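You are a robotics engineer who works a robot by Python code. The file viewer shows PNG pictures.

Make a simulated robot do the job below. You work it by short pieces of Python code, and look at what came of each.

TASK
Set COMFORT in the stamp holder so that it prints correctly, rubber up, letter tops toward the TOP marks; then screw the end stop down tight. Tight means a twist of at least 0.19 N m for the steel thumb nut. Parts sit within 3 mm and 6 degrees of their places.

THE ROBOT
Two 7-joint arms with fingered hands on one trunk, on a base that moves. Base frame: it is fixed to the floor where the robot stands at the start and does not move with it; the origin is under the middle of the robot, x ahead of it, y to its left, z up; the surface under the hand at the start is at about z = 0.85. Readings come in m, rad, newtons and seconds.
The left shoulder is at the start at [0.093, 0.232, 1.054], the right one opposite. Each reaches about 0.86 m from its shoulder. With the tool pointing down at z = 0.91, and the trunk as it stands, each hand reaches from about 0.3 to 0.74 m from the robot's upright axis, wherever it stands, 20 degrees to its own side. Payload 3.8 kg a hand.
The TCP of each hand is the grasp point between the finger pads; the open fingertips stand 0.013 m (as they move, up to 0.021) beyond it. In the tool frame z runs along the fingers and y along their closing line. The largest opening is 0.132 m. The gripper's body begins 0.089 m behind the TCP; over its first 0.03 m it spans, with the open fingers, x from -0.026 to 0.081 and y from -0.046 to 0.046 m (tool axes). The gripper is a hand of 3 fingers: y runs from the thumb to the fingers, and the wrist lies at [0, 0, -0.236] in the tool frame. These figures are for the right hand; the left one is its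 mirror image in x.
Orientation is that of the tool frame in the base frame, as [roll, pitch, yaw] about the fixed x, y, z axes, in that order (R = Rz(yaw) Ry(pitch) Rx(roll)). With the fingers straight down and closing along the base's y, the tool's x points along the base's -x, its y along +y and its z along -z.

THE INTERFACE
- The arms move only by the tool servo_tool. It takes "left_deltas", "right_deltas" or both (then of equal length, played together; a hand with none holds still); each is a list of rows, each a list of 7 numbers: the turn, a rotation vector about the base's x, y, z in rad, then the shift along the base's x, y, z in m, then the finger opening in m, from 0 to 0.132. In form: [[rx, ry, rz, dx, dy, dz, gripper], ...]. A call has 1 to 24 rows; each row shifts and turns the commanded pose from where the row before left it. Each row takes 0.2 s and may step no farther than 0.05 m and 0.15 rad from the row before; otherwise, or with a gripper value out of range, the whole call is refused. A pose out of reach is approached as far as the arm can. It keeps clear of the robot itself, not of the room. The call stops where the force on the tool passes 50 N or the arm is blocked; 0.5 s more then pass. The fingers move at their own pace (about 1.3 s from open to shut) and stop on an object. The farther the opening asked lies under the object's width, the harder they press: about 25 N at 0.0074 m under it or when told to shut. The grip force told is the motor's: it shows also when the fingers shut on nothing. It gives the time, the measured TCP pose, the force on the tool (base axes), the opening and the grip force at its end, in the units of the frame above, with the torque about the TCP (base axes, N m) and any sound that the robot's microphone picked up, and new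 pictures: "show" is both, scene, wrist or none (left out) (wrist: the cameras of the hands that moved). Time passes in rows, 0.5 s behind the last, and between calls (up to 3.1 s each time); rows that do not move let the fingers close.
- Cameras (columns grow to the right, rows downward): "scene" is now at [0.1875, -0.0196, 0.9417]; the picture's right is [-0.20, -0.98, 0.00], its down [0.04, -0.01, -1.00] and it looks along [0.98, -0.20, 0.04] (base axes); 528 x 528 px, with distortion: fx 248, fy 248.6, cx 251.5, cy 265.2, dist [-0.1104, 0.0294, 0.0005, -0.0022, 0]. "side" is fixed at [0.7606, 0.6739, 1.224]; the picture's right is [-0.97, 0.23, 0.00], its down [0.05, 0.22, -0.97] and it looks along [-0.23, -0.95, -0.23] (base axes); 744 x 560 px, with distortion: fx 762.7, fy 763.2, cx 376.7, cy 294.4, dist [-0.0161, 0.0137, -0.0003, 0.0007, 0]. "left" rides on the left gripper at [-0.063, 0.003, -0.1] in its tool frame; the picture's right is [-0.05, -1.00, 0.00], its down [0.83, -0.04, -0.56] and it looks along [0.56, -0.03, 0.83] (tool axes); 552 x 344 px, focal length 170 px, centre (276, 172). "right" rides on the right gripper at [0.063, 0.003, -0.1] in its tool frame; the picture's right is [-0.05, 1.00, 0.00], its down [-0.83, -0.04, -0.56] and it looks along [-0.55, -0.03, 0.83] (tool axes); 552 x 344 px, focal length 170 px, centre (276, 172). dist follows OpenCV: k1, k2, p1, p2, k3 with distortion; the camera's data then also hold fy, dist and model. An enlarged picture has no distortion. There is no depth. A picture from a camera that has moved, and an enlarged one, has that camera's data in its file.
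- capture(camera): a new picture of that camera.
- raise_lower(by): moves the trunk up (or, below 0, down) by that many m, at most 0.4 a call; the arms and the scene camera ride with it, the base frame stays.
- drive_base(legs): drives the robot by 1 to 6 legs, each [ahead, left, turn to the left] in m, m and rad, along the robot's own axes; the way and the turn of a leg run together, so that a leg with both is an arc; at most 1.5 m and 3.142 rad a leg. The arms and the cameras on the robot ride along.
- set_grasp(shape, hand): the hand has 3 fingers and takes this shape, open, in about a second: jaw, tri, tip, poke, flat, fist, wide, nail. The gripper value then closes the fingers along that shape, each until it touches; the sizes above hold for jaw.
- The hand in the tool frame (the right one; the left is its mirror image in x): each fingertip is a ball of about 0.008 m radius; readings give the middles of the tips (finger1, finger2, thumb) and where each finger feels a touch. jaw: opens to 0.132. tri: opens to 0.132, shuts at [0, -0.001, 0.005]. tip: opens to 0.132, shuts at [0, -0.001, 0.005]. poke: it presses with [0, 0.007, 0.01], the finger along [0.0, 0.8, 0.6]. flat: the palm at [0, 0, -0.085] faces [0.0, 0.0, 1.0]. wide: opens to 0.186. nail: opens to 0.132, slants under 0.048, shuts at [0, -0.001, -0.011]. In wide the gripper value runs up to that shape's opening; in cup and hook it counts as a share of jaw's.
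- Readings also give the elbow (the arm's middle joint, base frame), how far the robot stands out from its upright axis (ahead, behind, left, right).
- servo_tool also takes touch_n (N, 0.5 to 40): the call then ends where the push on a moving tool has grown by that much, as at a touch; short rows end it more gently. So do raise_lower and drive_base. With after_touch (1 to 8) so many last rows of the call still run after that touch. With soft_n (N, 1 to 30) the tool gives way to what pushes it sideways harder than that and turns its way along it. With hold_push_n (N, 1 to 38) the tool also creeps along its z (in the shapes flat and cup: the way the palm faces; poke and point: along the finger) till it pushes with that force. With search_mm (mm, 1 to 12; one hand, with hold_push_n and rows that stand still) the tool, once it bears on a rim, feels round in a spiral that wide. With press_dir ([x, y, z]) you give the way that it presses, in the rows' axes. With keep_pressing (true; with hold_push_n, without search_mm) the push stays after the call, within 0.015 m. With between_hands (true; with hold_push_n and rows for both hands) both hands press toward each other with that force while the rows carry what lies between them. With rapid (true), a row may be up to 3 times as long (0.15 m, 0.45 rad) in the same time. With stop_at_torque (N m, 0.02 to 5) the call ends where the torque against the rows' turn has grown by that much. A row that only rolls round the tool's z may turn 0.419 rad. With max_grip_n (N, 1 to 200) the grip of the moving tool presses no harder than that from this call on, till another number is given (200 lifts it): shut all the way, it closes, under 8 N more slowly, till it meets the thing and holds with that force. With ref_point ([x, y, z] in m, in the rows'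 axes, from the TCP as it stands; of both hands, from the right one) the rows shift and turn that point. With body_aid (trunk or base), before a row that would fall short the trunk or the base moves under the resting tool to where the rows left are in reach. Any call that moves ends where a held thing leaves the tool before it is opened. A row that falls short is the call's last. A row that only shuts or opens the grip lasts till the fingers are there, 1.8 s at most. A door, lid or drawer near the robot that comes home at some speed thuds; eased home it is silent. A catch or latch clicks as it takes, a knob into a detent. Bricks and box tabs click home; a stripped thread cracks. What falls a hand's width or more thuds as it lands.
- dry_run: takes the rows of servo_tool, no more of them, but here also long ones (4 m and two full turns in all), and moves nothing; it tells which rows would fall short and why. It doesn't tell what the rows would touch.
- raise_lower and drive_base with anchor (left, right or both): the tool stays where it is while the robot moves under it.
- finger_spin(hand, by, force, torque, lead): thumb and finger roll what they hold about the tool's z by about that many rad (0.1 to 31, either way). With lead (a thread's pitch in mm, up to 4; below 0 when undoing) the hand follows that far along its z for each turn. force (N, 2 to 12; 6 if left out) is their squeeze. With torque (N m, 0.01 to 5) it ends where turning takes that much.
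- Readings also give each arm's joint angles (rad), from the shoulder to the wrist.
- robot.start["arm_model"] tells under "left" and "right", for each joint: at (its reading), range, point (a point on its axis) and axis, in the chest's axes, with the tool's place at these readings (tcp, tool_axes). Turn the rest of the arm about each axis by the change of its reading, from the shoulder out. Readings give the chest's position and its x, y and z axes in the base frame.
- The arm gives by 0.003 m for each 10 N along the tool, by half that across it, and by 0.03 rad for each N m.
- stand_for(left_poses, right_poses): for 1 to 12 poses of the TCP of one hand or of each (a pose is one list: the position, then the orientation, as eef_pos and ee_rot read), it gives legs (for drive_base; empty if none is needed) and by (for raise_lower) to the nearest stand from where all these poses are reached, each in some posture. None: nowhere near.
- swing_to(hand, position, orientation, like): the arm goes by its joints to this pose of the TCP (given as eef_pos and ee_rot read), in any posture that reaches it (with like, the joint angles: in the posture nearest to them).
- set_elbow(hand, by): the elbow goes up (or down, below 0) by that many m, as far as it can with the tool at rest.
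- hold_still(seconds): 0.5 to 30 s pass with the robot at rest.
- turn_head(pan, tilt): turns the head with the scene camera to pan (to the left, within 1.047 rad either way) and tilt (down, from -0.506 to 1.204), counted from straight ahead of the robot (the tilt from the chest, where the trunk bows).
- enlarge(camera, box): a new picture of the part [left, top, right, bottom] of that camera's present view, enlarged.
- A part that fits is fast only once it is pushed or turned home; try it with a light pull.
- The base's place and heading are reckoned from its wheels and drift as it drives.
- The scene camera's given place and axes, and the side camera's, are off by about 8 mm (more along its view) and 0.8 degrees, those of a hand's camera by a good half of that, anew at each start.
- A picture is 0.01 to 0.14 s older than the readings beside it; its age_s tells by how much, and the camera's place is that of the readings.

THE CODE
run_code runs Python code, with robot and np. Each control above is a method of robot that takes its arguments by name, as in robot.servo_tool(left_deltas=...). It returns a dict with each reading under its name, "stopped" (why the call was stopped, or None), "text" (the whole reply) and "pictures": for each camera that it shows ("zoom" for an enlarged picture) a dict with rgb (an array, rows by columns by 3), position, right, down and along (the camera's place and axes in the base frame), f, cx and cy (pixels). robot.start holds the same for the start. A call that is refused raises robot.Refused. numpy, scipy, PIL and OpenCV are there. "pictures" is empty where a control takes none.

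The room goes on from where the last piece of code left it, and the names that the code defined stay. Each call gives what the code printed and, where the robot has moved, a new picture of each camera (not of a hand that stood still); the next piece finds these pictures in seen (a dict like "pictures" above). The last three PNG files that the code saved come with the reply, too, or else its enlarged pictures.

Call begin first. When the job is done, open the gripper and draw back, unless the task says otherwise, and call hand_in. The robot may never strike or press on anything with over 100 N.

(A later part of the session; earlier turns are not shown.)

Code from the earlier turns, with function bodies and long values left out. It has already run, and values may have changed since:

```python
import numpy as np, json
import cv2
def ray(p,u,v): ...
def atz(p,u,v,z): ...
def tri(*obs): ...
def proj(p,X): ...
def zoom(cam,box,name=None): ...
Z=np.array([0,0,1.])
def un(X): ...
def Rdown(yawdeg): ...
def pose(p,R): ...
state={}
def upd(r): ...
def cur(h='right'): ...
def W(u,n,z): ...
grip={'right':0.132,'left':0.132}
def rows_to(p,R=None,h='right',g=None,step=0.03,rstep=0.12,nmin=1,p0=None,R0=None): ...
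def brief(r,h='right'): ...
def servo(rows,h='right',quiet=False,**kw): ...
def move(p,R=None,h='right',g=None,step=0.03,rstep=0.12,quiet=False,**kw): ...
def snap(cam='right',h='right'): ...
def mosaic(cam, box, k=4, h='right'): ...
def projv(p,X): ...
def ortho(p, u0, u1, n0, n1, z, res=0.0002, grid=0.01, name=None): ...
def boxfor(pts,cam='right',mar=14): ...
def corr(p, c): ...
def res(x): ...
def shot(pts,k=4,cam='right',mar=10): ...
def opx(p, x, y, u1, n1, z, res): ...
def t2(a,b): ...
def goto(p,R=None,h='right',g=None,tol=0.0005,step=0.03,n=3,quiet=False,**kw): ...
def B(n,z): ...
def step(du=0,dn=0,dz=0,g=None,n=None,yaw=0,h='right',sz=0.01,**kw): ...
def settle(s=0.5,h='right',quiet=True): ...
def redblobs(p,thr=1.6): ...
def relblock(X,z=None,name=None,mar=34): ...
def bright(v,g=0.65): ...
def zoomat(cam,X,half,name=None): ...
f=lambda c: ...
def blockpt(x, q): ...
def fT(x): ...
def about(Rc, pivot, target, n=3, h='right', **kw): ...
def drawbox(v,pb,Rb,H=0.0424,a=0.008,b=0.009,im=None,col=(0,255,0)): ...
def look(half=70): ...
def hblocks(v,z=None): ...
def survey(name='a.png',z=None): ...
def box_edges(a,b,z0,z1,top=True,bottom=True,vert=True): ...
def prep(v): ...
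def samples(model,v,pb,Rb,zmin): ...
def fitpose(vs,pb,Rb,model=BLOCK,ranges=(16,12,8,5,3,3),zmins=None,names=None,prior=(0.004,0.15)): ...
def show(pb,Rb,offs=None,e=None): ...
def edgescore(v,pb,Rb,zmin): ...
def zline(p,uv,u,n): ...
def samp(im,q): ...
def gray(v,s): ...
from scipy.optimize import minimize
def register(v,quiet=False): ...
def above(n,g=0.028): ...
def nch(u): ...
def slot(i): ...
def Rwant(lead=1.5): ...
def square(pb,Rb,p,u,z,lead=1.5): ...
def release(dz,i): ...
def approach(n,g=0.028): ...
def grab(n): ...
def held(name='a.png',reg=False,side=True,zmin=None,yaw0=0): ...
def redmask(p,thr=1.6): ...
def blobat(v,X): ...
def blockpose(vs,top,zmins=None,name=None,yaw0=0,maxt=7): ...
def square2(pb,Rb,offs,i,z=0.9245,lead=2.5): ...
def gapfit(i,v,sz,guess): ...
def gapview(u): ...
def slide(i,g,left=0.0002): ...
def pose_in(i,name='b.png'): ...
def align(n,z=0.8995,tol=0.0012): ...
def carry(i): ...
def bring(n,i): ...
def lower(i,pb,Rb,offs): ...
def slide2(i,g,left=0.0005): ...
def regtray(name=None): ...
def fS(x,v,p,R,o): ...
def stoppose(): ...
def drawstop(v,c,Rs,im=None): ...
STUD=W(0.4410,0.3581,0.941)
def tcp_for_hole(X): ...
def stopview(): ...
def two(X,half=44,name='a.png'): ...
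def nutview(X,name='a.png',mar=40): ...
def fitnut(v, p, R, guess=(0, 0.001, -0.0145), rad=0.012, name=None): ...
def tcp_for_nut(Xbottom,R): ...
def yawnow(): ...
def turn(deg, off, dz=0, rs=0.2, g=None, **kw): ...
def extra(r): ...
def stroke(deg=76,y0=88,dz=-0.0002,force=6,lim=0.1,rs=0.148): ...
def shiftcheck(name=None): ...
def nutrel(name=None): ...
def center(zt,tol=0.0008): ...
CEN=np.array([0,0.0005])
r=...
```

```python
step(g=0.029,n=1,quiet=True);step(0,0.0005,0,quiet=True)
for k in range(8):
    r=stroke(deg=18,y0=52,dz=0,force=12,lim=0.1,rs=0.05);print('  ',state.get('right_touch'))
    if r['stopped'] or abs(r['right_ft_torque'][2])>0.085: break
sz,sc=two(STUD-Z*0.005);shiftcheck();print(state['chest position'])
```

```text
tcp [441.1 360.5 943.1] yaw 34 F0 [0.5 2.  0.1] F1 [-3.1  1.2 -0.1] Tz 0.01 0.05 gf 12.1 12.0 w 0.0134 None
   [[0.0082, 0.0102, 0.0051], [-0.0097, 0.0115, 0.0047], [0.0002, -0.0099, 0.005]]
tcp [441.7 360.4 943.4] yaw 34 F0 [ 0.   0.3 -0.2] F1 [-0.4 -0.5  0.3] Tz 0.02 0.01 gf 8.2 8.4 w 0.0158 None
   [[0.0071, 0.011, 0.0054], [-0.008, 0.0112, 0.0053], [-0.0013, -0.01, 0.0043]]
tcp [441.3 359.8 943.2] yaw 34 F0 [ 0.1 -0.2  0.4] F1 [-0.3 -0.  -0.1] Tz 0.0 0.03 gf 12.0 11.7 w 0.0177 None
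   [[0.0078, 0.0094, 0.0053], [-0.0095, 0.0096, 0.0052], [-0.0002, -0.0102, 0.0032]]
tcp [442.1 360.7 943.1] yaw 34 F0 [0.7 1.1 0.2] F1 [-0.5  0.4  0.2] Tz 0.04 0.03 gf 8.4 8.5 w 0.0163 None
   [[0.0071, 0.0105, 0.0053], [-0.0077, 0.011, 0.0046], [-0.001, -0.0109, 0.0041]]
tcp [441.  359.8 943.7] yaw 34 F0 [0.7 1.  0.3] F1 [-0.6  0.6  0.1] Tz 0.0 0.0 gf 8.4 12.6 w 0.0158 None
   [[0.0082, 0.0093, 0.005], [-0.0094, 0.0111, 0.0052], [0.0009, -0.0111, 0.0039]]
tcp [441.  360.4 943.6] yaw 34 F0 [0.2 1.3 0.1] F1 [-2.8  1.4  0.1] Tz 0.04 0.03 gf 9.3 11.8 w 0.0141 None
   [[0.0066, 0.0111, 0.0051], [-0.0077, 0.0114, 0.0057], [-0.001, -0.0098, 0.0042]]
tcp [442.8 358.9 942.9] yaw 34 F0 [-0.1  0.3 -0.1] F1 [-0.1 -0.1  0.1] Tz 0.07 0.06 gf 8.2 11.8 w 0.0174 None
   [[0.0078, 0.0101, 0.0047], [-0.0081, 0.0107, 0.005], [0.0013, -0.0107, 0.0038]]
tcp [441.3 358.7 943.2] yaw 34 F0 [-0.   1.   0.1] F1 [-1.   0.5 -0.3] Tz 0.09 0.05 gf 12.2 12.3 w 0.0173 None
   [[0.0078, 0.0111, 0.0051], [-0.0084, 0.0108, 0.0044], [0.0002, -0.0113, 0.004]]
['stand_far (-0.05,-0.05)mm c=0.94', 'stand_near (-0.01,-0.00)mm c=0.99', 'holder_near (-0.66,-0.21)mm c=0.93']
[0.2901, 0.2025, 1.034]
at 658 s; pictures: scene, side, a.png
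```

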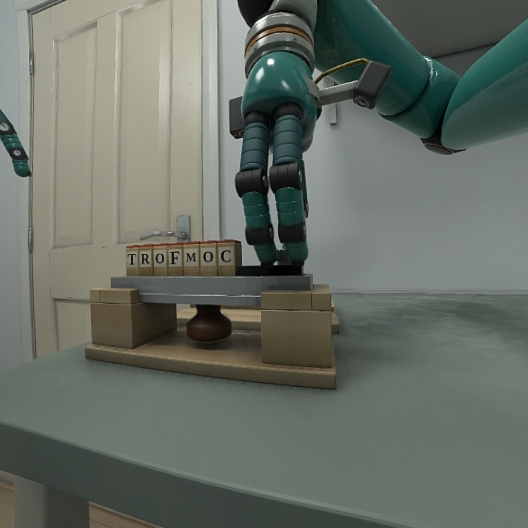

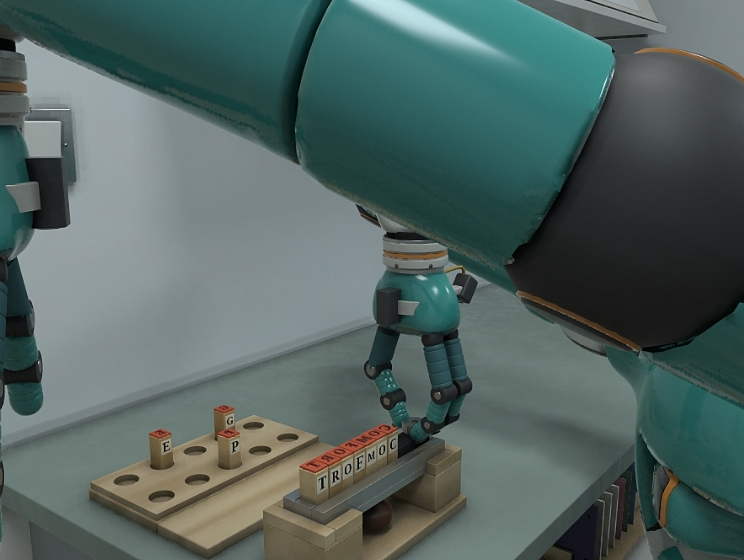

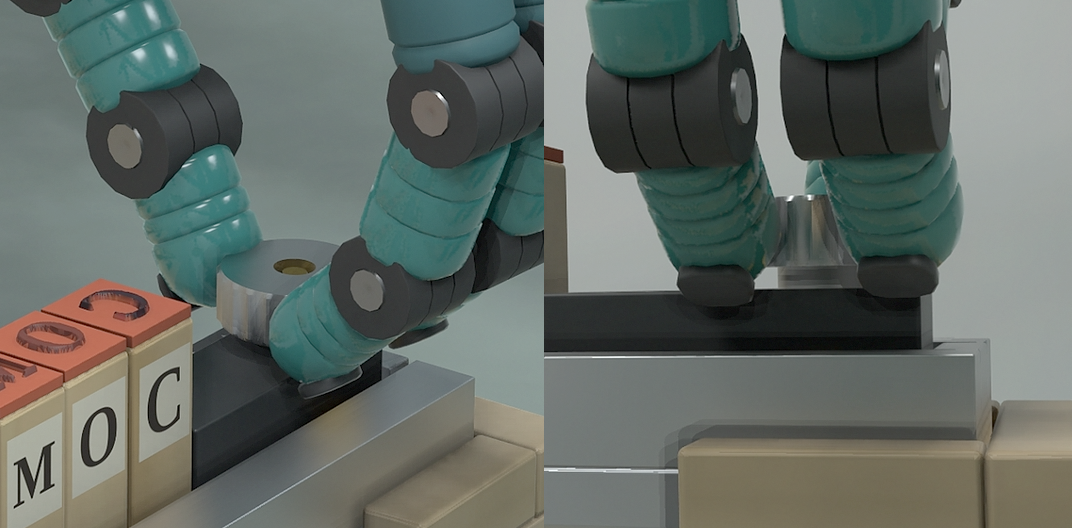

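```python
def torque(n=4):
    T=[];F=[]
    for i in range(n):
        r=upd(robot.servo_tool(right_deltas=[[0,0,0,0,0,0,grip['right']]]));T.append(r['right_ft_torque'][2]);F.append(r['right_contact_force'])
    return float(np.mean(T)),un(np.mean(F,0))
def tighten(target=0.25,y0=53,y1=33,force=25,inc=3.3):
    step(g=0.029,n=1,quiet=True);turn(-(y0-yawnow()),CEN,quiet=True);settle()
    t0,F=torque(6);print('open: Tz %.3f'%t0)
    step(g=0.0,n=1,max_grip_n=force,quiet=True);settle(1.0)
    while True:
        t,F=torque();print('yaw %.1f Tz %.3f F %s gf %s'%(yawnow(),t,F.round(1),state['right_grip_force']),state.get('right_touch'))
        if t>=target or yawnow()<y1+1.5: return t
        r=turn(inc,CEN,quiet=True)
        for l in r['text'].split('\n'):
            if any(w in l for w in('sound','click','heard','crack','thud')): print('   ',l)
        if r['stopped']: print(r['stopped']);return t
t=tighten()
sz,sc=two(STUD-Z*0.005);shiftcheck()
```

```text
open: Tz 0.007
yaw 52.7 Tz 0.007 F [ 0.5 -0.6 -0. ] gf 17.6 [[0.0081, 0.0101, 0.0049], [-0.0072, 0.0097, 0.0051], [0.0005, -0.0116, 0.003]]
yaw 49.4 Tz 0.090 F [0.8 0.1 0. ] gf 25.1 [[0.0085, 0.0099, 0.0041], [-0.008, 0.0099, 0.0053], [0.0003, -0.0132, 0.0038]]
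yaw 46.3 Tz 0.083 F [-0.   0.8  0.2] gf 25.4 [[0.0086, 0.0101, 0.004], [-0.0081, 0.0101, 0.0057], [0.001, -0.0127, 0.0035]]
yaw 43.0 Tz 0.103 F [-0.   0.3  0.2] gf 25.1 [[0.0084, 0.0106, 0.0039], [-0.0084, 0.0102, 0.0051], [0.001, -0.0116, 0.0028]]
yaw 39.9 Tz 0.117 F [ 0.3  0.1 -0.2] gf 24.8 [[0.0077, 0.0102, 0.0033], [-0.0079, 0.0095, 0.004], [0.0005, -0.0118, 0.0032]]
yaw 36.6 Tz 0.100 F [-0.1 -0.2  0.6] gf 25.0 [[0.0077, 0.0097, 0.0041], [-0.0074, 0.01, 0.0051], [0.0004, -0.0127, 0.0034]]
yaw 33.4 Tz 0.147 F [-1.3 -1.1  0.2] gf 25.1 [[0.0083, 0.0094, 0.0052], [-0.008, 0.0097, 0.006], [0.0011, -0.0122, 0.0044]]
['stand_far (-0.06,-0.06)mm c=0.94', 'stand_near (-0.01,-0.01)mm c=0.99', 'holder_near (-0.58,-0.24)mm c=0.97']
at 677 s; pictures: scene, side, a.png
```

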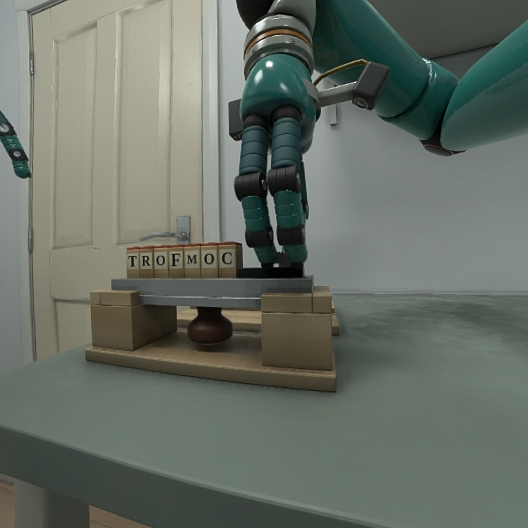

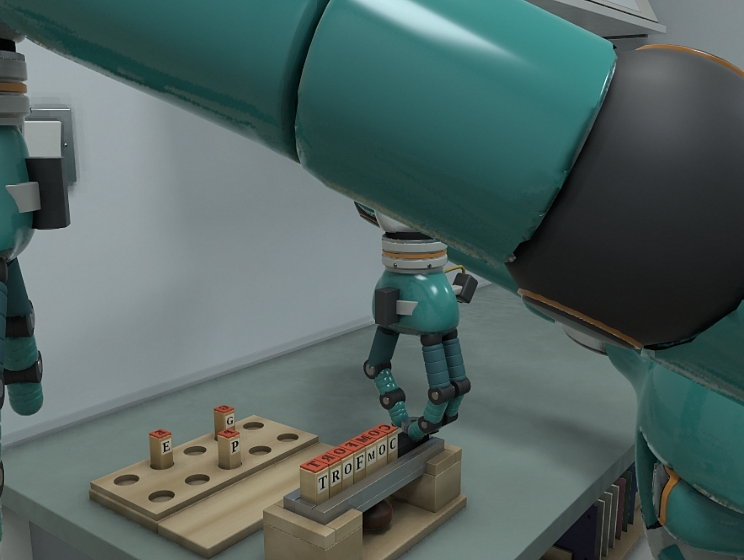

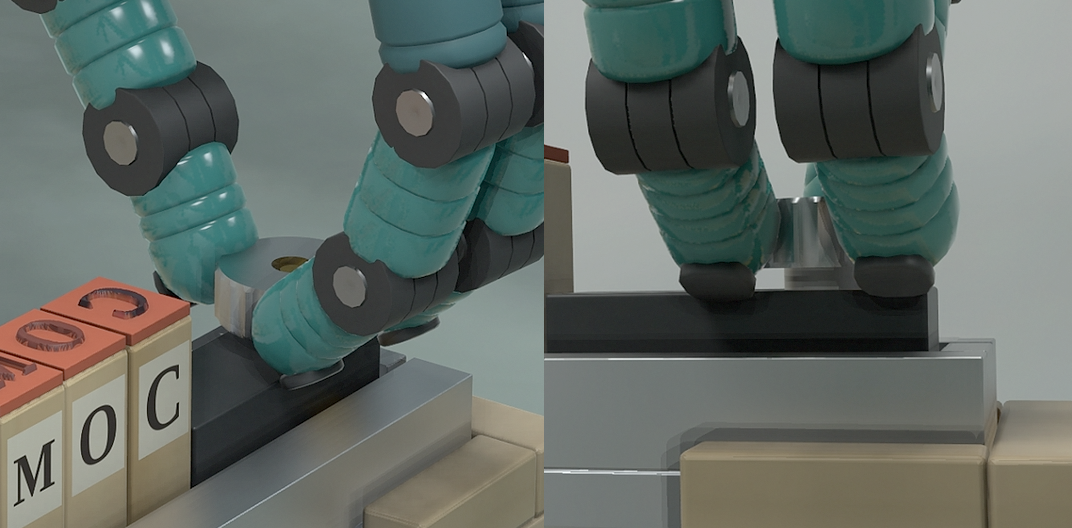

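```python
for k in range(3):
    t=tighten(0.25);shiftcheck()
    if t>=0.25: break
print(torque(10))
sz,sc=two(STUD-Z*0.005)
```

```text
open: Tz -0.007
yaw 52.5 Tz -0.018 F [-0.7  0.3  0. ] gf 18.0 [[0.0074, 0.0103, 0.0042], [-0.0077, 0.0089, 0.0051], [-0.0013, -0.0111, 0.0021]]
yaw 49.6 Tz 0.065 F [ 0.  -0.3  0.2] gf 25.1 [[0.0077, 0.0097, 0.0047], [-0.0084, 0.0085, 0.0045], [0.0006, -0.0121, 0.0034]]
yaw 46.3 Tz 0.110 F [ 0.  -0.5 -0.6] gf 25.1 [[0.01, 0.0099, 0.0048], [-0.0094, 0.0091, 0.0054], [0.0007, -0.0118, 0.0025]]
yaw 43.3 Tz 0.108 F [ 0.8 -0.6  0.6] gf 24.9 [[0.0089, 0.0089, 0.0053], [-0.0078, 0.0088, 0.0046], [0.0003, -0.0122, 0.0035]]
yaw 39.9 Tz 0.138 F [-0.1 -0.8 -0.3] gf 25.3 [[0.0084, 0.0093, 0.0041], [-0.0088, 0.0101, 0.0057], [-0.0004, -0.0121, 0.003]]
yaw 36.5 Tz 0.145 F [-0.1 -0.9  0.3] gf 25.2 [[0.0085, 0.0092, 0.0038], [-0.0077, 0.0105, 0.0052], [0.0004, -0.0121, 0.0042]]
yaw 33.5 Tz 0.160 F [ 0.4 -0.  -0.2] gf 25.4 [[0.0086, 0.0086, 0.0039], [-0.0081, 0.0103, 0.0046], [0.0004, -0.0121, 0.0025]]
['stand_far (-0.06,-0.06)mm c=0.94', 'stand_near (-0.00,-0.01)mm c=0.99', 'holder_near (-0.55,-0.24)mm c=0.97']
open: Tz 0.012
yaw 52.9 Tz 0.043 F [ 1.1  0.6 -0. ] gf 24.7 [[0.0079, 0.0114, 0.0049], [-0.0086, 0.01, 0.004], [0.0012, -0.0113, 0.0024]]
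yaw 49.5 Tz 0.060 F [-1.5  0.4 -0.8] gf 25.0 [[0.0075, 0.0118, 0.0041], [-0.0087, 0.0093, 0.0048], [-0.0005, -0.0114, 0.0028]]
yaw 46.6 Tz 0.070 F [-1.7  0.3  0.2] gf 24.7 [[0.0074, 0.0099, 0.004], [-0.0085, 0.0096, 0.0047], [-0.0014, -0.0107, 0.0024]]
yaw 43.4 Tz 0.110 F [-1.  -0.2  0. ] gf 24.4 [[0.0083, 0.0099, 0.0044], [-0.0077, 0.0096, 0.0052], [-0.0009, -0.0115, 0.0033]]
yaw 40.1 Tz 0.150 F [-1.1  0.1 -0.2] gf 24.7 [[0.0065, 0.0098, 0.0043], [-0.009, 0.0096, 0.0047], [-0.0011, -0.0109, 0.0031]]
yaw 36.8 Tz 0.178 F [-2.6  0.2 -0.1] gf 24.4 [[0.0073, 0.0098, 0.0038], [-0.0086, 0.0109, 0.005], [-0.0013, -0.0111, 0.0029]]
yaw 33.4 Tz 0.163 F [-3.3 -0.6  0.4] gf 24.6 [[0.0069, 0.0109, 0.0053], [-0.0089, 0.0098, 0.0049], [-0.0002, -0.011, 0.0036]]
['stand_far (-0.05,-0.05)mm c=0.93', 'stand_near (-0.01,-0.00)mm c=0.99', 'holder_near (-0.68,-0.21)mm c=0.93']
open: Tz 0.003
yaw 52.8 Tz 0.015 F [ 2.1 -1.   1.2] gf 25.0 [[0.0081, 0.0086, 0.0037], [-0.0083, 0.0095, 0.0047], [0.0014, -0.0124, 0.0038]]
yaw 49.9 Tz 0.105 F [ 1.2  0.2 -0.3] gf 25.1 [[0.008, 0.009, 0.004], [-0.0079, 0.0102, 0.0047], [0.0014, -0.0122, 0.0036]]
yaw 46.5 Tz 0.108 F [-1.5  0.1  1. ] gf 25.1 [[0.0078, 0.0094, 0.0047], [-0.0081, 0.0109, 0.005], [0.0, -0.012, 0.0029]]
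yaw 43.2 Tz 0.075 F [-1.6  0.4 -0.2] gf 25.0 [[0.0077, 0.0096, 0.004], [-0.0082, 0.0099, 0.0049], [-0.001, -0.0118, 0.0033]]
yaw 39.8 Tz 0.065 F [-3.5  0.7  0.2] gf 25.1 [[0.0076, 0.0083, 0.0036], [-0.0075, 0.0103, 0.0046], [-0.0013, -0.0125, 0.003]]
yaw 36.5 Tz 0.130 F [-4.3  0.2  2. ] gf 24.9 [[0.0077, 0.0082, 0.0031], [-0.0081, 0.0099, 0.0049], [-0.001, -0.0119, 0.0029]]
yaw 33.5 Tz 0.173 F [-4.3 -1.4  3. ] gf 25.4 [[0.0065, 0.0079, 0.0045], [-0.0087, 0.0101, 0.0049], [0.0002, -0.0122, 0.0026]]
['stand_far (-0.06,-0.06)mm c=0.94', 'stand_near (-0.01,-0.00)mm c=0.99', 'holder_near (-0.71,-0.20)mm c=0.91']
(0.172, array([-4.0016, -1.7651,  2.59  ]))
at 736 s; pictures: scene, side, a.png
```

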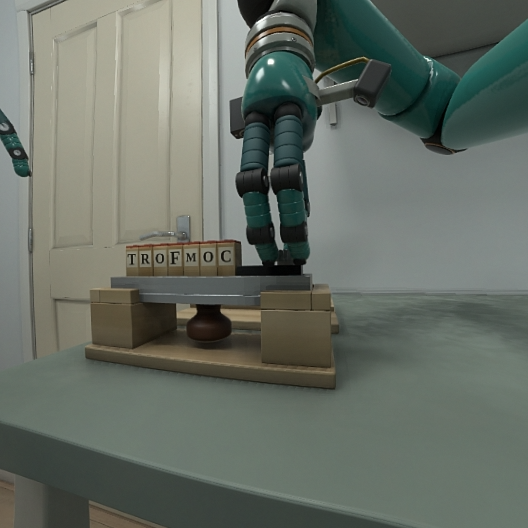

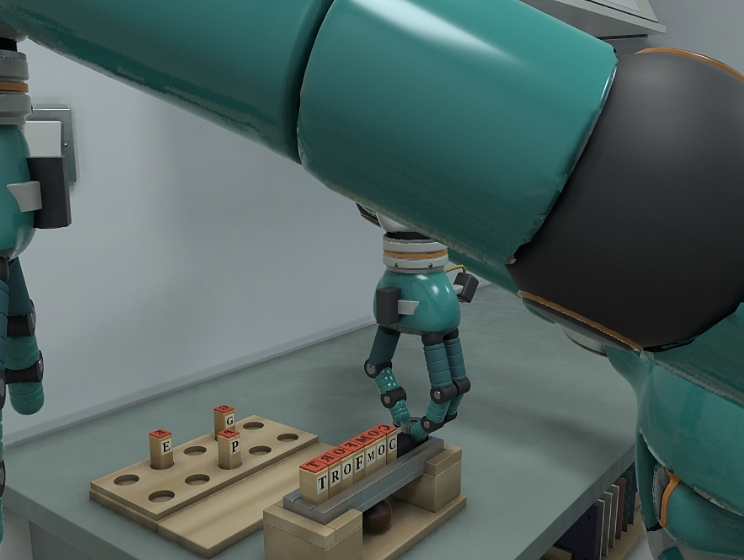

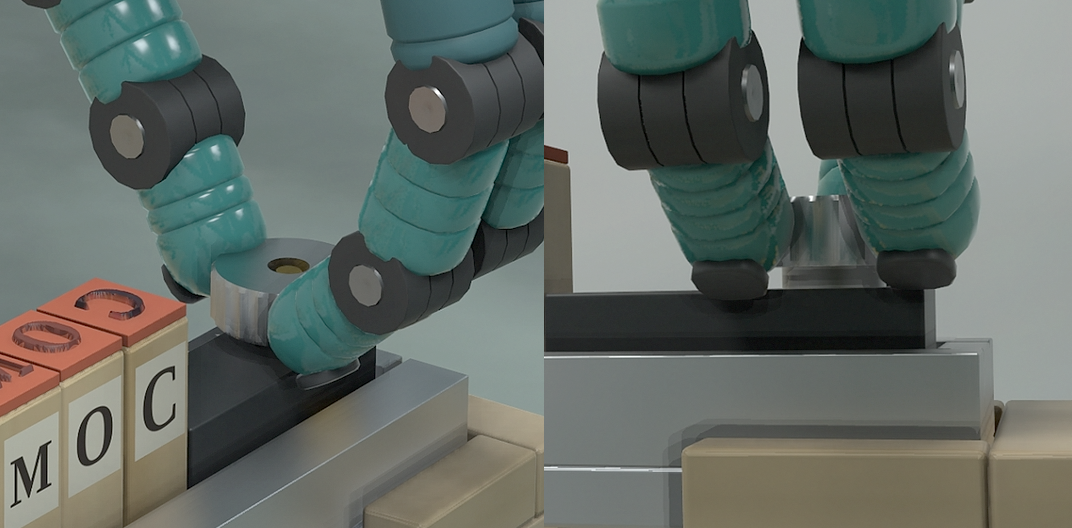

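```python
def more(target,ymin,inc=3.0):
    while True:
        t,F=torque();print('yaw %.1f Tz %.3f F %s gf %s'%(yawnow(),t,F.round(1),state['right_grip_force']),state.get('right_touch'),state['right_fingertips'])
        if t>=target or yawnow()<ymin+1.5: return t
        d=np.clip(F*0.00012,-0.0005,0.0005)*(np.abs(F)>2)
        p,R=cur();r=servo([[0,0,-float(np.radians(inc)),*map(float,W(*d)),grip['right']]],quiet=True)
        for l in r['text'].split('\n'):
            if any(w in l for w in('sound','click','heard','crack','thud')): print('   ',l)
        if r['stopped']: print(r['stopped']);return t
t=more(0.25,15);shiftcheck()
sz,sc=two(STUD-Z*0.005)
```

```text
yaw 33.5 Tz 0.173 F [-4.9 -1.6  2.7] gf 25.0 [[0.0076, 0.0088, 0.004], [-0.0093, 0.0098, 0.0055], [0.0004, -0.012, 0.004]] [[0.0113, 0.0115, 0.0032], [-0.0125, 0.0137, 0.005], [0.0007, -0.0178, 0.0029]]
yaw 30.5 Tz 0.182 F [-4.2 -2.   1.1] gf 25.1 [[0.006, 0.0077, 0.0043], [-0.0091, 0.0107, 0.0056], [-0.0008, -0.0124, 0.0035]] [[0.0113, 0.0115, 0.0032], [-0.0117, 0.0154, 0.005], [0.0007, -0.0178, 0.0029]]
yaw 27.6 Tz 0.195 F [-3.4 -1.9  1. ] gf 25.0 [[0.0062, 0.0076, 0.004], [-0.0091, 0.0109, 0.0053], [0.0006, -0.0121, 0.0033]] [[0.0123, 0.0096, 0.0041], [-0.0117, 0.0154, 0.005], [0.0007, -0.0178, 0.0029]]
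yaw 24.6 Tz 0.198 F [-0.8 -2.6  0.2] gf 24.7 [[0.0065, 0.0076, 0.0046], [-0.0089, 0.0118, 0.0054], [0.0001, -0.0112, 0.0024]] [[0.0123, 0.0096, 0.0041], [-0.0117, 0.0154, 0.005], [-0.001, -0.0173, 0.0026]]
yaw 22.0 Tz 0.318 F [-3.2 -2.1  0.2] gf 25.0 [[0.0075, 0.0069, 0.0038], [-0.0111, 0.0122, 0.0079], [0.0003, -0.0116, 0.0036]] [[0.0123, 0.0096, 0.0041], [-0.0117, 0.0154, 0.005], [-0.001, -0.0173, 0.0026]]
['stand_far (-0.06,-0.06)mm c=0.93', 'stand_near (-0.00,-0.00)mm c=0.99', 'holder_near (-0.71,-0.21)mm c=0.92']
at 745 s; pictures: scene, right, side, a.png
```

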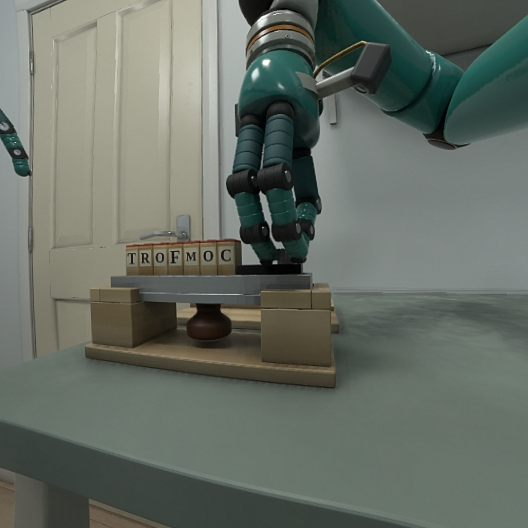

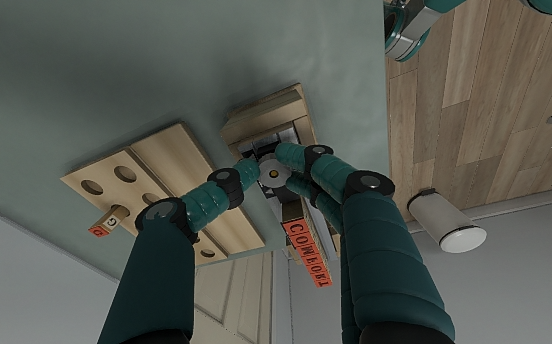

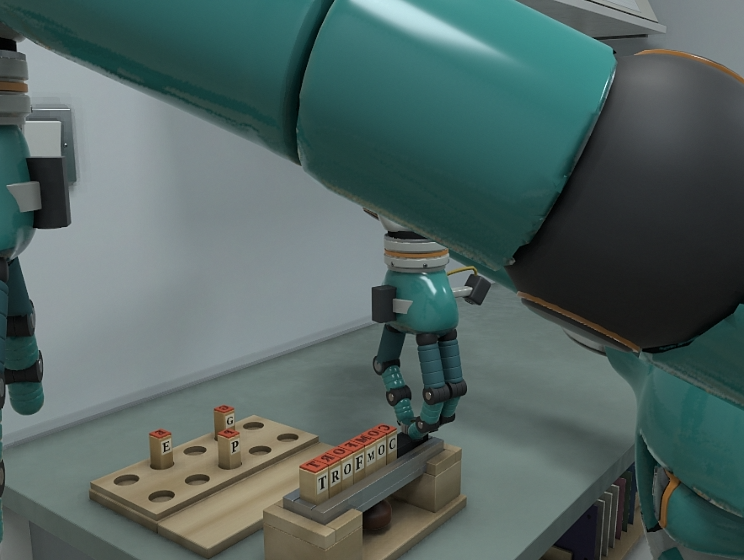

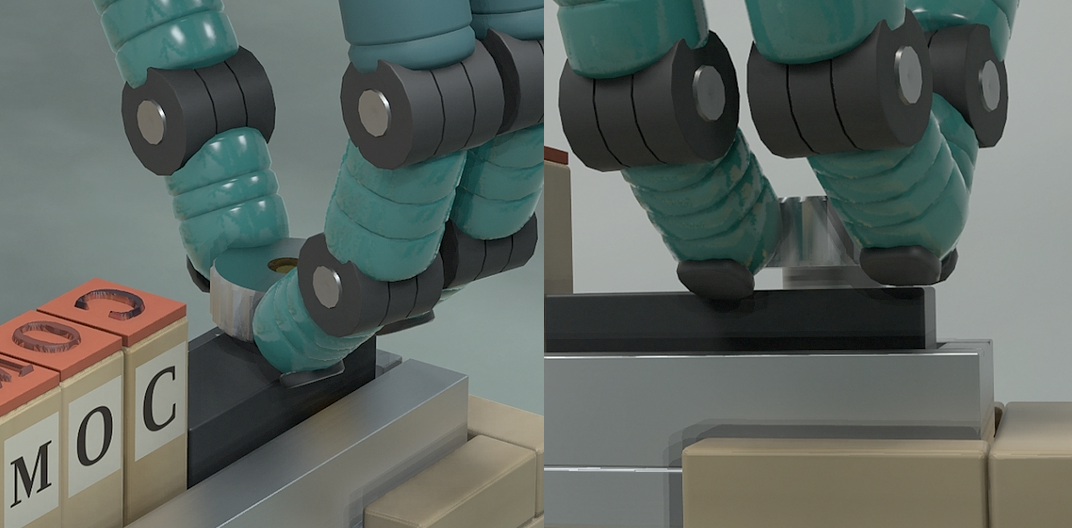

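```python
def roll(deg,**kw):
    n=max(1,int(np.ceil(abs(deg)/8)));z=cur()[1].apply([0,0,1])*np.radians(deg)/n
    return servo([[*map(float,z),0,0,0,grip['right']]]*n,quiet=True,**kw)
def clean(): 
    t=state.get('right_touch');return t is not None and all(x is not None and x[2]<0.0068 for x in t)
def tighten2(target,y0=57,y1=25,force=32,inc=3.0):
    step(g=0.03,n=1,quiet=True);roll(-(y0-yawnow()));settle();x=nutrel()
    step(g=0.0,n=1,max_grip_n=force,quiet=True);settle(1.5);best=0
    while True:
        t,F=torque();c=clean();print('yaw %.1f Tz %.3f F %s gf %s clean %s'%(yawnow(),t,F.round(1),state['right_grip_force'],c),state.get('right_touch'))
        if c: best=max(best,t)
        if t>=target or yawnow()<y1+1.5: return best
        r=roll(inc)
        for l in r['text'].split('\n'):
            if any(w in l for w in('sound','click','heard','crack','thud')): print('   ',l)
        if r['stopped']: print(r['stopped']);return best
step(g=0.03,n=1,quiet=True);roll(-(50-yawnow()));settle()
x=center(0.0016)
t=tighten2(0.255);shiftcheck()
sz,sc=two(STUD-Z*0.005)
```

```text
nut top in tool [-0.83  0.86  1.12] tilt [-0.7 -2.1] 0.79
nut top in tool [-2.29  0.79  3.35] tilt [ 0.7 -0.7] 0.2
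nut top in tool [0.34 1.05 0.6 ] tilt [15.2 -5.9] 0.87
nut top in tool [-0.62  1.05  1.5 ] tilt [16.  -3.4] 0.93
nut top in tool [-0.5  -2.21  2.96] tilt [ 0.4 -0.8] 0.23
nut top in tool [-1.11  0.25  4.68] tilt [ 19.  -13.3] 0.96
yaw 56.7 Tz -0.018 F [0.2 0.4 0. ] gf 24.7 clean False [[0.0078, 0.0091, 0.0088], [-0.0089, 0.0093, 0.0053], [-0.001, -0.0118, 0.0046]]
yaw 54.3 Tz 0.048 F [0.1 0.4 0.2] gf 25.5 clean False [[0.008, 0.0104, 0.0074], [-0.0085, 0.0087, 0.0057], [-0.0002, -0.012, 0.0043]]
yaw 51.2 Tz 0.110 F [-0.4 -1.  -0.6] gf 25.2 clean True [[0.0088, 0.0093, 0.0044], [-0.009, 0.0092, 0.0047], [0.0004, -0.0132, 0.0035]]
yaw 48.4 Tz 0.158 F [ 0.3 -0.9 -0.3] gf 24.9 clean True [[0.008, 0.0095, 0.004], [-0.0092, 0.0083, 0.005], [-0.0007, -0.0128, 0.0032]]
yaw 45.2 Tz 0.185 F [ 0.6 -0.2 -0.1] gf 25.0 clean True [[0.0091, 0.0086, 0.0044], [-0.0082, 0.0099, 0.0052], [0.0008, -0.0126, 0.0026]]
yaw 42.5 Tz 0.200 F [ 0.2  0.3 -0.7] gf 24.9 clean True [[0.0087, 0.0093, 0.0041], [-0.0079, 0.0095, 0.0045], [0.001, -0.0124, 0.0028]]
yaw 39.5 Tz 0.188 F [0.3 0.1 0. ] gf 24.5 clean True [[0.0093, 0.009, 0.0035], [-0.0082, 0.0097, 0.0047], [0.0014, -0.0121, 0.0025]]
yaw 36.2 Tz 0.200 F [-0.2 -0.5  0.1] gf 24.4 clean True [[0.0091, 0.0096, 0.0048], [-0.0082, 0.0088, 0.0035], [0.0015, -0.0122, 0.0042]]
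yaw 33.7 Tz 0.235 F [-0.5  0.   0.1] gf 24.9 clean True [[0.0083, 0.01, 0.0047], [-0.0083, 0.0085, 0.005], [0.0012, -0.0124, 0.003]]
yaw 30.8 Tz 0.372 F [-2.6  1.   0.2] gf 25.0 clean False [[0.0075, 0.0093, 0.0051], [-0.0119, 0.0109, 0.0094], [0.0005, -0.0114, 0.0042]]
['stand_far (-0.06,-0.06)mm c=0.94', 'stand_near (-0.00,-0.01)mm c=0.99', 'holder_near (-0.51,-0.25)mm c=0.95']
at 774 s; pictures: scene, right, side, a.png
```

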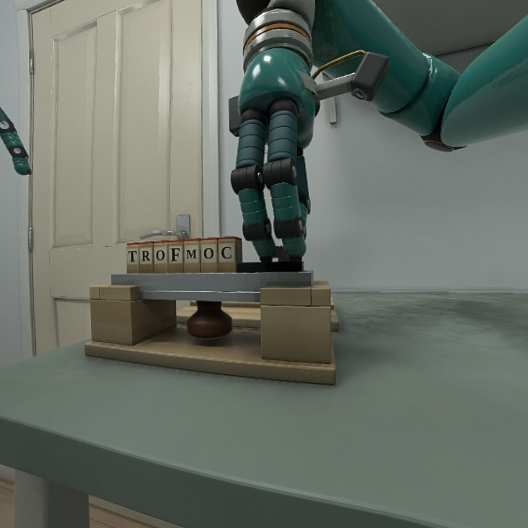

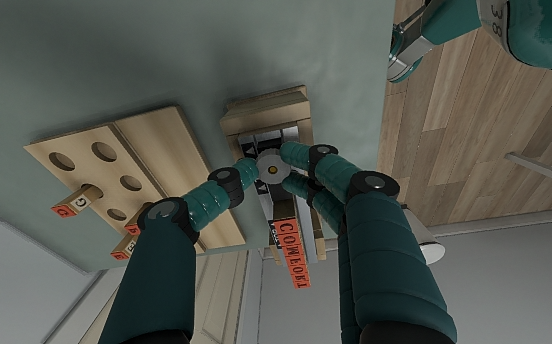

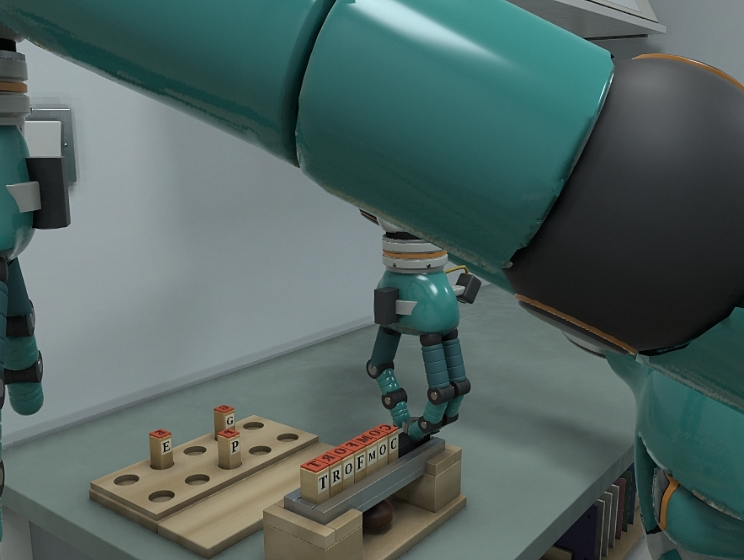

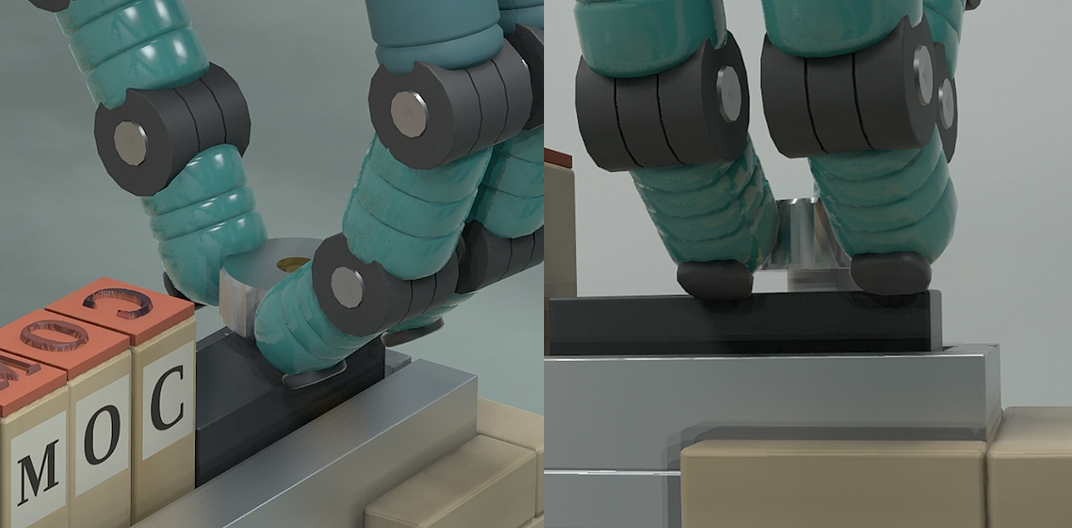

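```python
t=tighten2(0.255,y0=54,y1=35,force=25,inc=2.7);print(torque(10),clean(),state.get('right_touch'));shiftcheck()
```

```text
nut top in tool [ 0.49 -0.29  4.08] tilt [ 1.  -0.6] 0.17
yaw 54.1 Tz 0.085 F [ 2.4 -0.6 -0.1] gf 25.0 clean True [[0.0088, 0.0106, 0.0044], [-0.0092, 0.0069, 0.0042], [0.0017, -0.0115, 0.003]]
yaw 51.3 Tz 0.098 F [ 1.  -0.4 -0. ] gf 25.0 clean True [[0.0089, 0.0108, 0.005], [-0.0081, 0.0086, 0.0048], [0.0007, -0.0123, 0.0027]]
yaw 48.5 Tz 0.055 F [ 2.7 -0.6 -0.3] gf 25.2 clean True [[0.0102, 0.0089, 0.0037], [-0.0077, 0.0079, 0.0052], [-0.0004, -0.0123, 0.0034]]
yaw 46.2 Tz 0.025 F [ 2.1 -0.6 -0.7] gf 24.6 clean True [[0.0091, 0.01, 0.0042], [-0.0084, 0.0081, 0.005], [-0.0011, -0.012, 0.0032]]
yaw 43.3 Tz 0.092 F [ 1.5  2.3 -0.6] gf 24.7 clean True [[0.0092, 0.0102, 0.004], [-0.0063, 0.0081, 0.0045], [0.0002, -0.0121, 0.0036]]
yaw 40.5 Tz 0.130 F [ 3.1  1.6 -0.5] gf 25.2 clean True [[0.0088, 0.0098, 0.0039], [-0.0069, 0.0095, 0.0043], [0.0002, -0.0117, 0.0034]]
yaw 38.0 Tz 0.133 F [1.2 0.6 0.5] gf 24.8 clean True [[0.0092, 0.0109, 0.0036], [-0.0068, 0.0092, 0.0046], [0.0001, -0.0119, 0.0037]]
yaw 35.6 Tz 0.198 F [ 3.4  1.6 -0.1] gf 25.0 clean True [[0.0095, 0.0089, 0.0041], [-0.0079, 0.0088, 0.0063], [0.0014, -0.0125, 0.003]]
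(0.198, array([ 3.057 ,  1.6774, -0.51  ])) True [[0.0087, 0.0107, 0.0041], [-0.0078, 0.0091, 0.006], [0.0008, -0.0115, 0.0029]]
['stand_far (-0.06,-0.06)mm c=0.94', 'stand_near (-0.01,-0.01)mm c=0.99', 'holder_near (-0.46,-0.24)mm c=0.93']
at 796 s; pictures: scene, right, side, 1931_zoom.png, 1932_zoom.png, 1984_zoom.png
```

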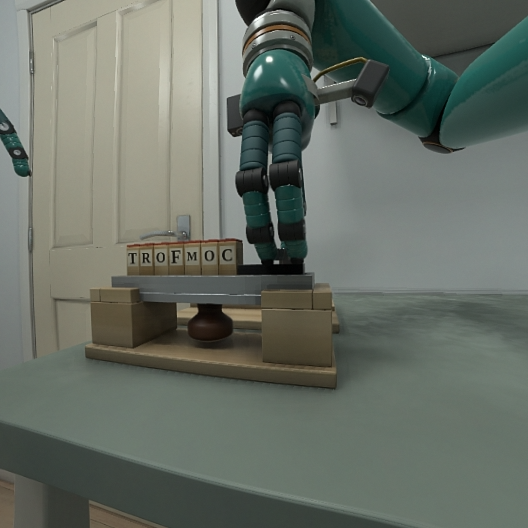

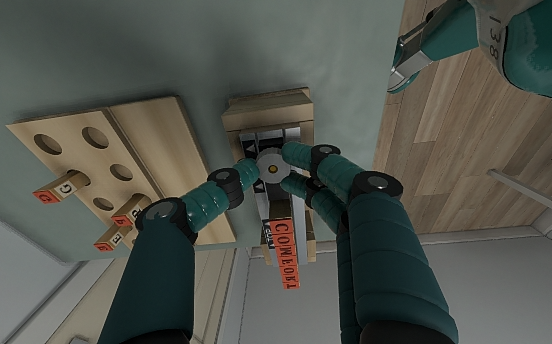

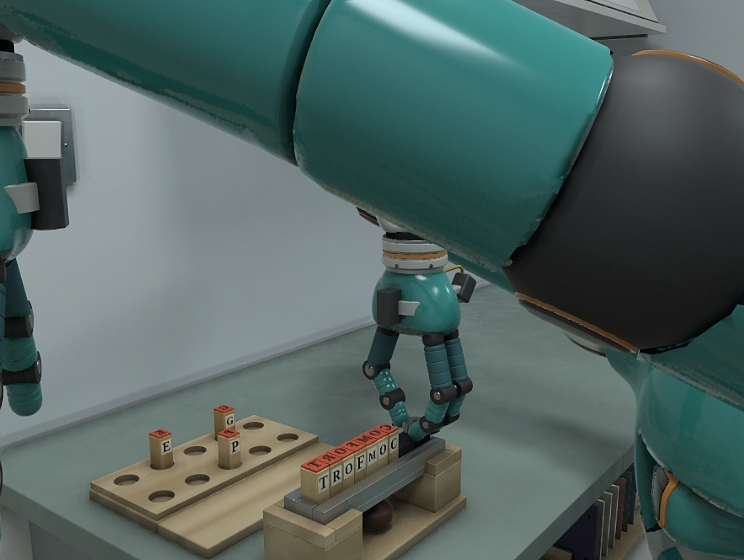

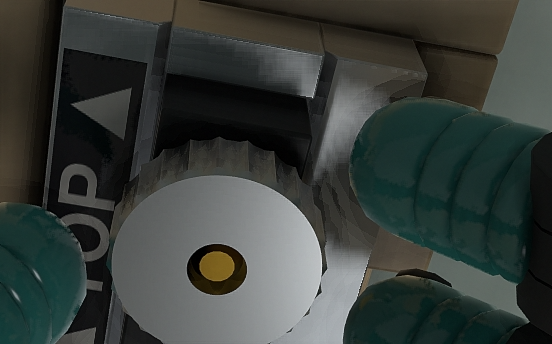

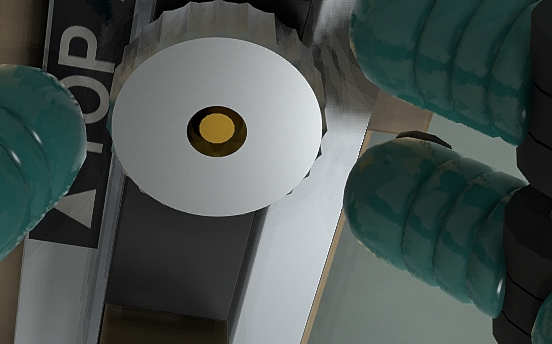

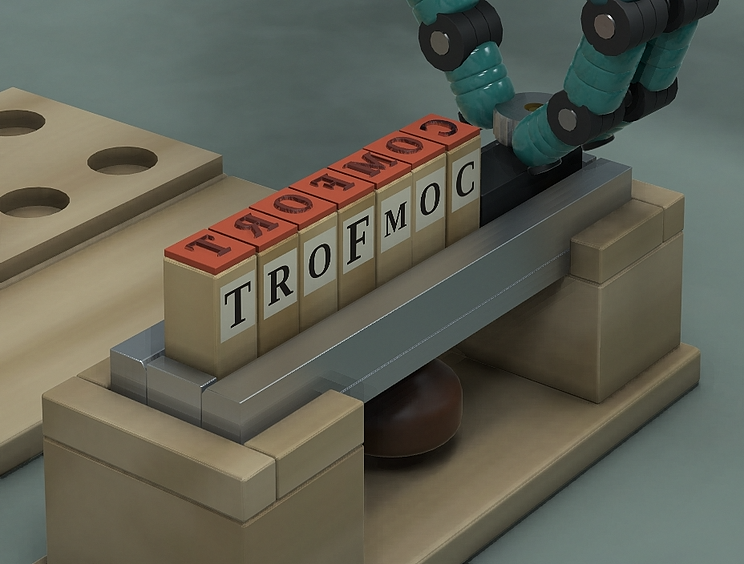

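```python
def nutrel(name=None):
    p,R=cur();X=W(0.4415,0.358,0.9408);v=shot([X],6,mar=40)
    lab=cv2.cvtColor(cv2.GaussianBlur(bright(v),(0,0),0.9).astype(np.float32)/255,cv2.COLOR_RGB2Lab);th=np.arange(72)*np.pi/36
    def sc(x):
        tot=0
        for r_ in(0.012,0.0034):
            q=projv(v,p+R.apply(x+np.c_[r_*np.cos(th),r_*np.sin(th),0*th]));n=q-q.mean(0);n/=np.linalg.norm(n,axis=1)[:,None]
            tot+=np.sqrt(np.minimum(np.linalg.norm(samp(lab,q+2*n)-samp(lab,q-2*n),axis=1),15)).mean()
        return tot
    g=R.inv().apply(X-p);ax=np.arange(-0.003,0.0031,0.0004)
    best=max((g+[a,b,c] for a in ax for b in ax for c in ax[::2]),key=sc)
    s=minimize(lambda x:-sc(x*1e-3),best*1e3,method='Nelder-Mead',options=dict(initial_simplex=best*1e3+np.vstack([np.zeros(3),0.3*np.eye(3)]),xatol=0.02))
    print('nut top in tool',s.x.round(2),round(-s.fun,1));return np.r_[s.x*1e-3,0,0]
step(g=0.03,n=1,quiet=True);roll(-(45-yawnow()));settle()
for i in range(5):
    x=nutrel();p,R=cur();e=R.apply(x[:3]-np.array([0,0.0005,0.0003]))
    if np.linalg.norm(e[:2])<0.0011 and abs(e[2])<0.0007: break
    d=0.4*e;d[2]=0.7*e[2]
    r=servo([[0,0,0,*map(float,d),grip['right']]],quiet=True,touch_n=3);settle()
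t=tighten2(0.255,y0=54,y1=33,force=25,inc=2.7);print(torque(10),clean(),state.get('right_touch'));shiftcheck()
sz,sc=two(STUD-Z*0.005)
```

```text
nut top in tool [-0.26  0.72  3.44] 7.1
nut top in tool [-0.26  0.93  1.39] 7.2
nut top in tool [ 0.27 -0.76 -0.49] 7.2
nut top in tool [0.91 1.64 0.49] 7.2
nut top in tool [-0.82  0.77 -0.1 ] 7.2
nut top in tool [ 0.78 -0.98 -1.55] 7.4
yaw 54.3 Tz 0.078 F [ 2.3  0.2 -0.4] gf 24.9 clean True [[0.009, 0.0102, 0.0049], [-0.008, 0.0069, 0.0037], [0.0023, -0.0137, 0.0031]]
yaw 51.6 Tz 0.125 F [ 2.3  0.1 -0.4] gf 25.0 clean True [[0.0092, 0.0106, 0.0049], [-0.0081, 0.0069, 0.0046], [0.0012, -0.013, 0.0027]]
yaw 48.9 Tz 0.085 F [ 3.2 -0.2  0.3] gf 25.3 clean True [[0.0093, 0.0102, 0.0052], [-0.0078, 0.0065, 0.0053], [0.0003, -0.0135, 0.0033]]
yaw 46.0 Tz 0.058 F [ 3.1  1.4 -0. ] gf 25.1 clean True [[0.0088, 0.0087, 0.0039], [-0.0083, 0.0067, 0.0044], [-0.0002, -0.0127, 0.0039]]
yaw 43.7 Tz 0.070 F [ 1.9  1.9 -0.2] gf 24.4 clean True [[0.0091, 0.0089, 0.0043], [-0.0077, 0.0086, 0.0044], [0.0002, -0.0133, 0.002]]
yaw 41.0 Tz 0.133 F [2.8 0.3 0.1] gf 25.0 clean True [[0.0084, 0.009, 0.004], [-0.0075, 0.0079, 0.0044], [-0.0003, -0.0131, 0.0026]]
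yaw 38.2 Tz 0.155 F [ 3.2  0.6 -0.4] gf 25.3 clean True [[0.009, 0.0095, 0.0043], [-0.0081, 0.0091, 0.0047], [-0.0002, -0.0125, 0.0025]]
yaw 35.9 Tz 0.303 F [-0.9  0.4  0.8] gf 24.9 clean False [[0.0093, 0.0094, 0.0037], [-0.015, 0.0089, 0.0137], [0.0007, -0.0129, 0.0028]]
(0.285, array([-0.6571,  0.8454,  0.3   ])) False [[0.0088, 0.0092, 0.0035], [-0.0151, 0.0088, 0.0124], [0.0011, -0.0128, 0.0027]]
['stand_far (-0.05,-0.05)mm c=0.94', 'stand_near (-0.00,-0.01)mm c=0.99', 'holder_near (-0.49,-0.25)mm c=0.95']
at 824 s; pictures: scene, right, side, a.png
```

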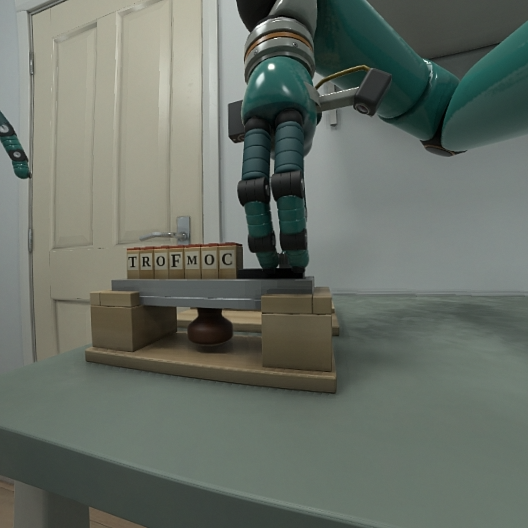

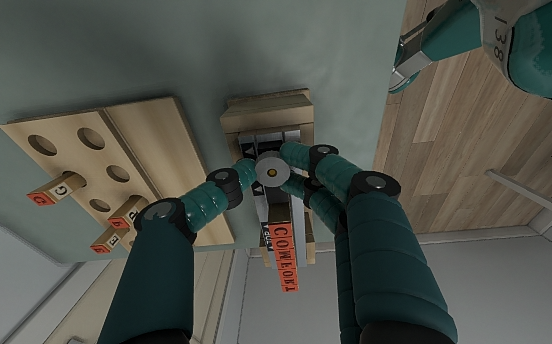

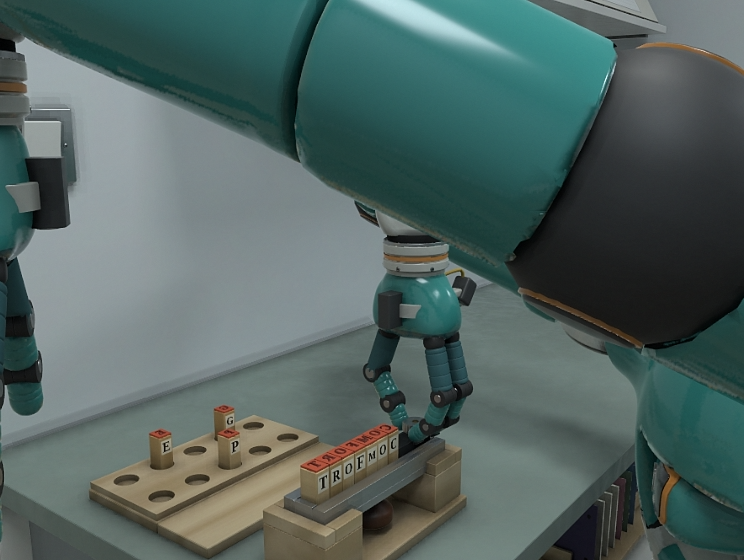

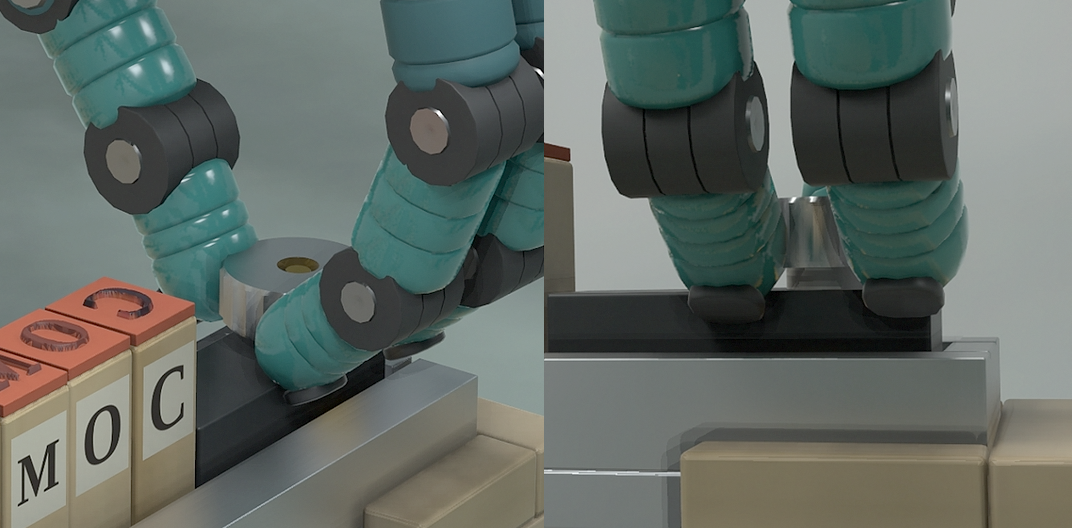

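```python
def tighten3(y0=54,y1=37,g=0.003,force=45,lim=0.28):
    step(g=0.03,n=1,quiet=True);roll(-(y0-yawnow()));settle();x=nutrel()
    step(g=g,n=1,max_grip_n=force,quiet=True);settle(1.5);t0,F0=torque(2)
    print('gripped Tz %.3f gf %s w %s'%(t0,state['right_grip_force'],state['right_width']),state.get('right_touch'))
    n=4;z=cur()[1].apply([0,0,1])*np.radians(yawnow()-y1)/n
    r=servo([[*map(float,z),0,0,0,g]]*n,quiet=True,stop_at_torque=lim)
    for l in r['text'].split('\n'):
        if any(w in l for w in('sound','click','heard','crack','thud')): print('   ',l)
    c1=clean();t,F=torque(6);c=c1 and clean()
    print('yaw %.1f end Tz %.2f mean %.3f F %s gf %s clean %s'%(yawnow(),r['right_ft_torque'][2],t,F.round(1),state['right_grip_force'],c),state.get('right_touch'),r['stopped'])
    return t,c
step(g=0.03,n=1,quiet=True);step(0,0,0.0012,quiet=True)
for k in range(3):
    t,c=tighten3()
    if c and t>=0.24: break
shiftcheck();sz,sc=two(STUD-Z*0.005)
```

```text
nut top in tool [ 0.15 -1.13  1.74] 7.4
gripped Tz 0.025 gf 25.3 w 0.0166 [[0.0076, 0.0106, 0.0052], [-0.0073, 0.009, 0.0041], [0.0001, -0.0118, 0.0037]]
yaw 37.7 end Tz 0.21 mean 0.185 F [-0.5  0.1  0.3] gf 24.9 clean True [[0.0089, 0.0092, 0.0039], [-0.008, 0.0087, 0.0045], [0.0003, -0.0126, 0.0041]] None
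nut top in tool [0.55 0.4  2.07] 7.4
gripped Tz 0.090 gf 24.8 w 0.0166 [[0.0073, 0.0104, 0.0057], [-0.0082, 0.0096, 0.0049], [0.0007, -0.0122, 0.0039]]
yaw 37.2 end Tz 0.21 mean 0.185 F [ 0.7  3.2 -0.4] gf 25.4 clean True [[0.0089, 0.0092, 0.0037], [-0.0081, 0.0096, 0.005], [-0.0005, -0.0115, 0.0039]] None
nut top in tool [ 0.27 -0.46  0.5 ] 7.5
gripped Tz 0.090 gf 24.8 w 0.0173 [[0.0075, 0.0104, 0.0047], [-0.008, 0.0076, 0.0048], [0.0001, -0.012, 0.0036]]
yaw 37.2 end Tz 0.16 mean 0.188 F [0.2 0.7 0. ] gf 25.2 clean True [[0.0093, 0.0088, 0.0037], [-0.0075, 0.0088, 0.0047], [0.0009, -0.0129, 0.0033]] None
['stand_far (-0.05,-0.05)mm c=0.93', 'stand_near (-0.00,-0.01)mm c=0.99', 'holder_near (-0.53,-0.24)mm c=0.96']
at 853 s; pictures: scene, side, a.png
```

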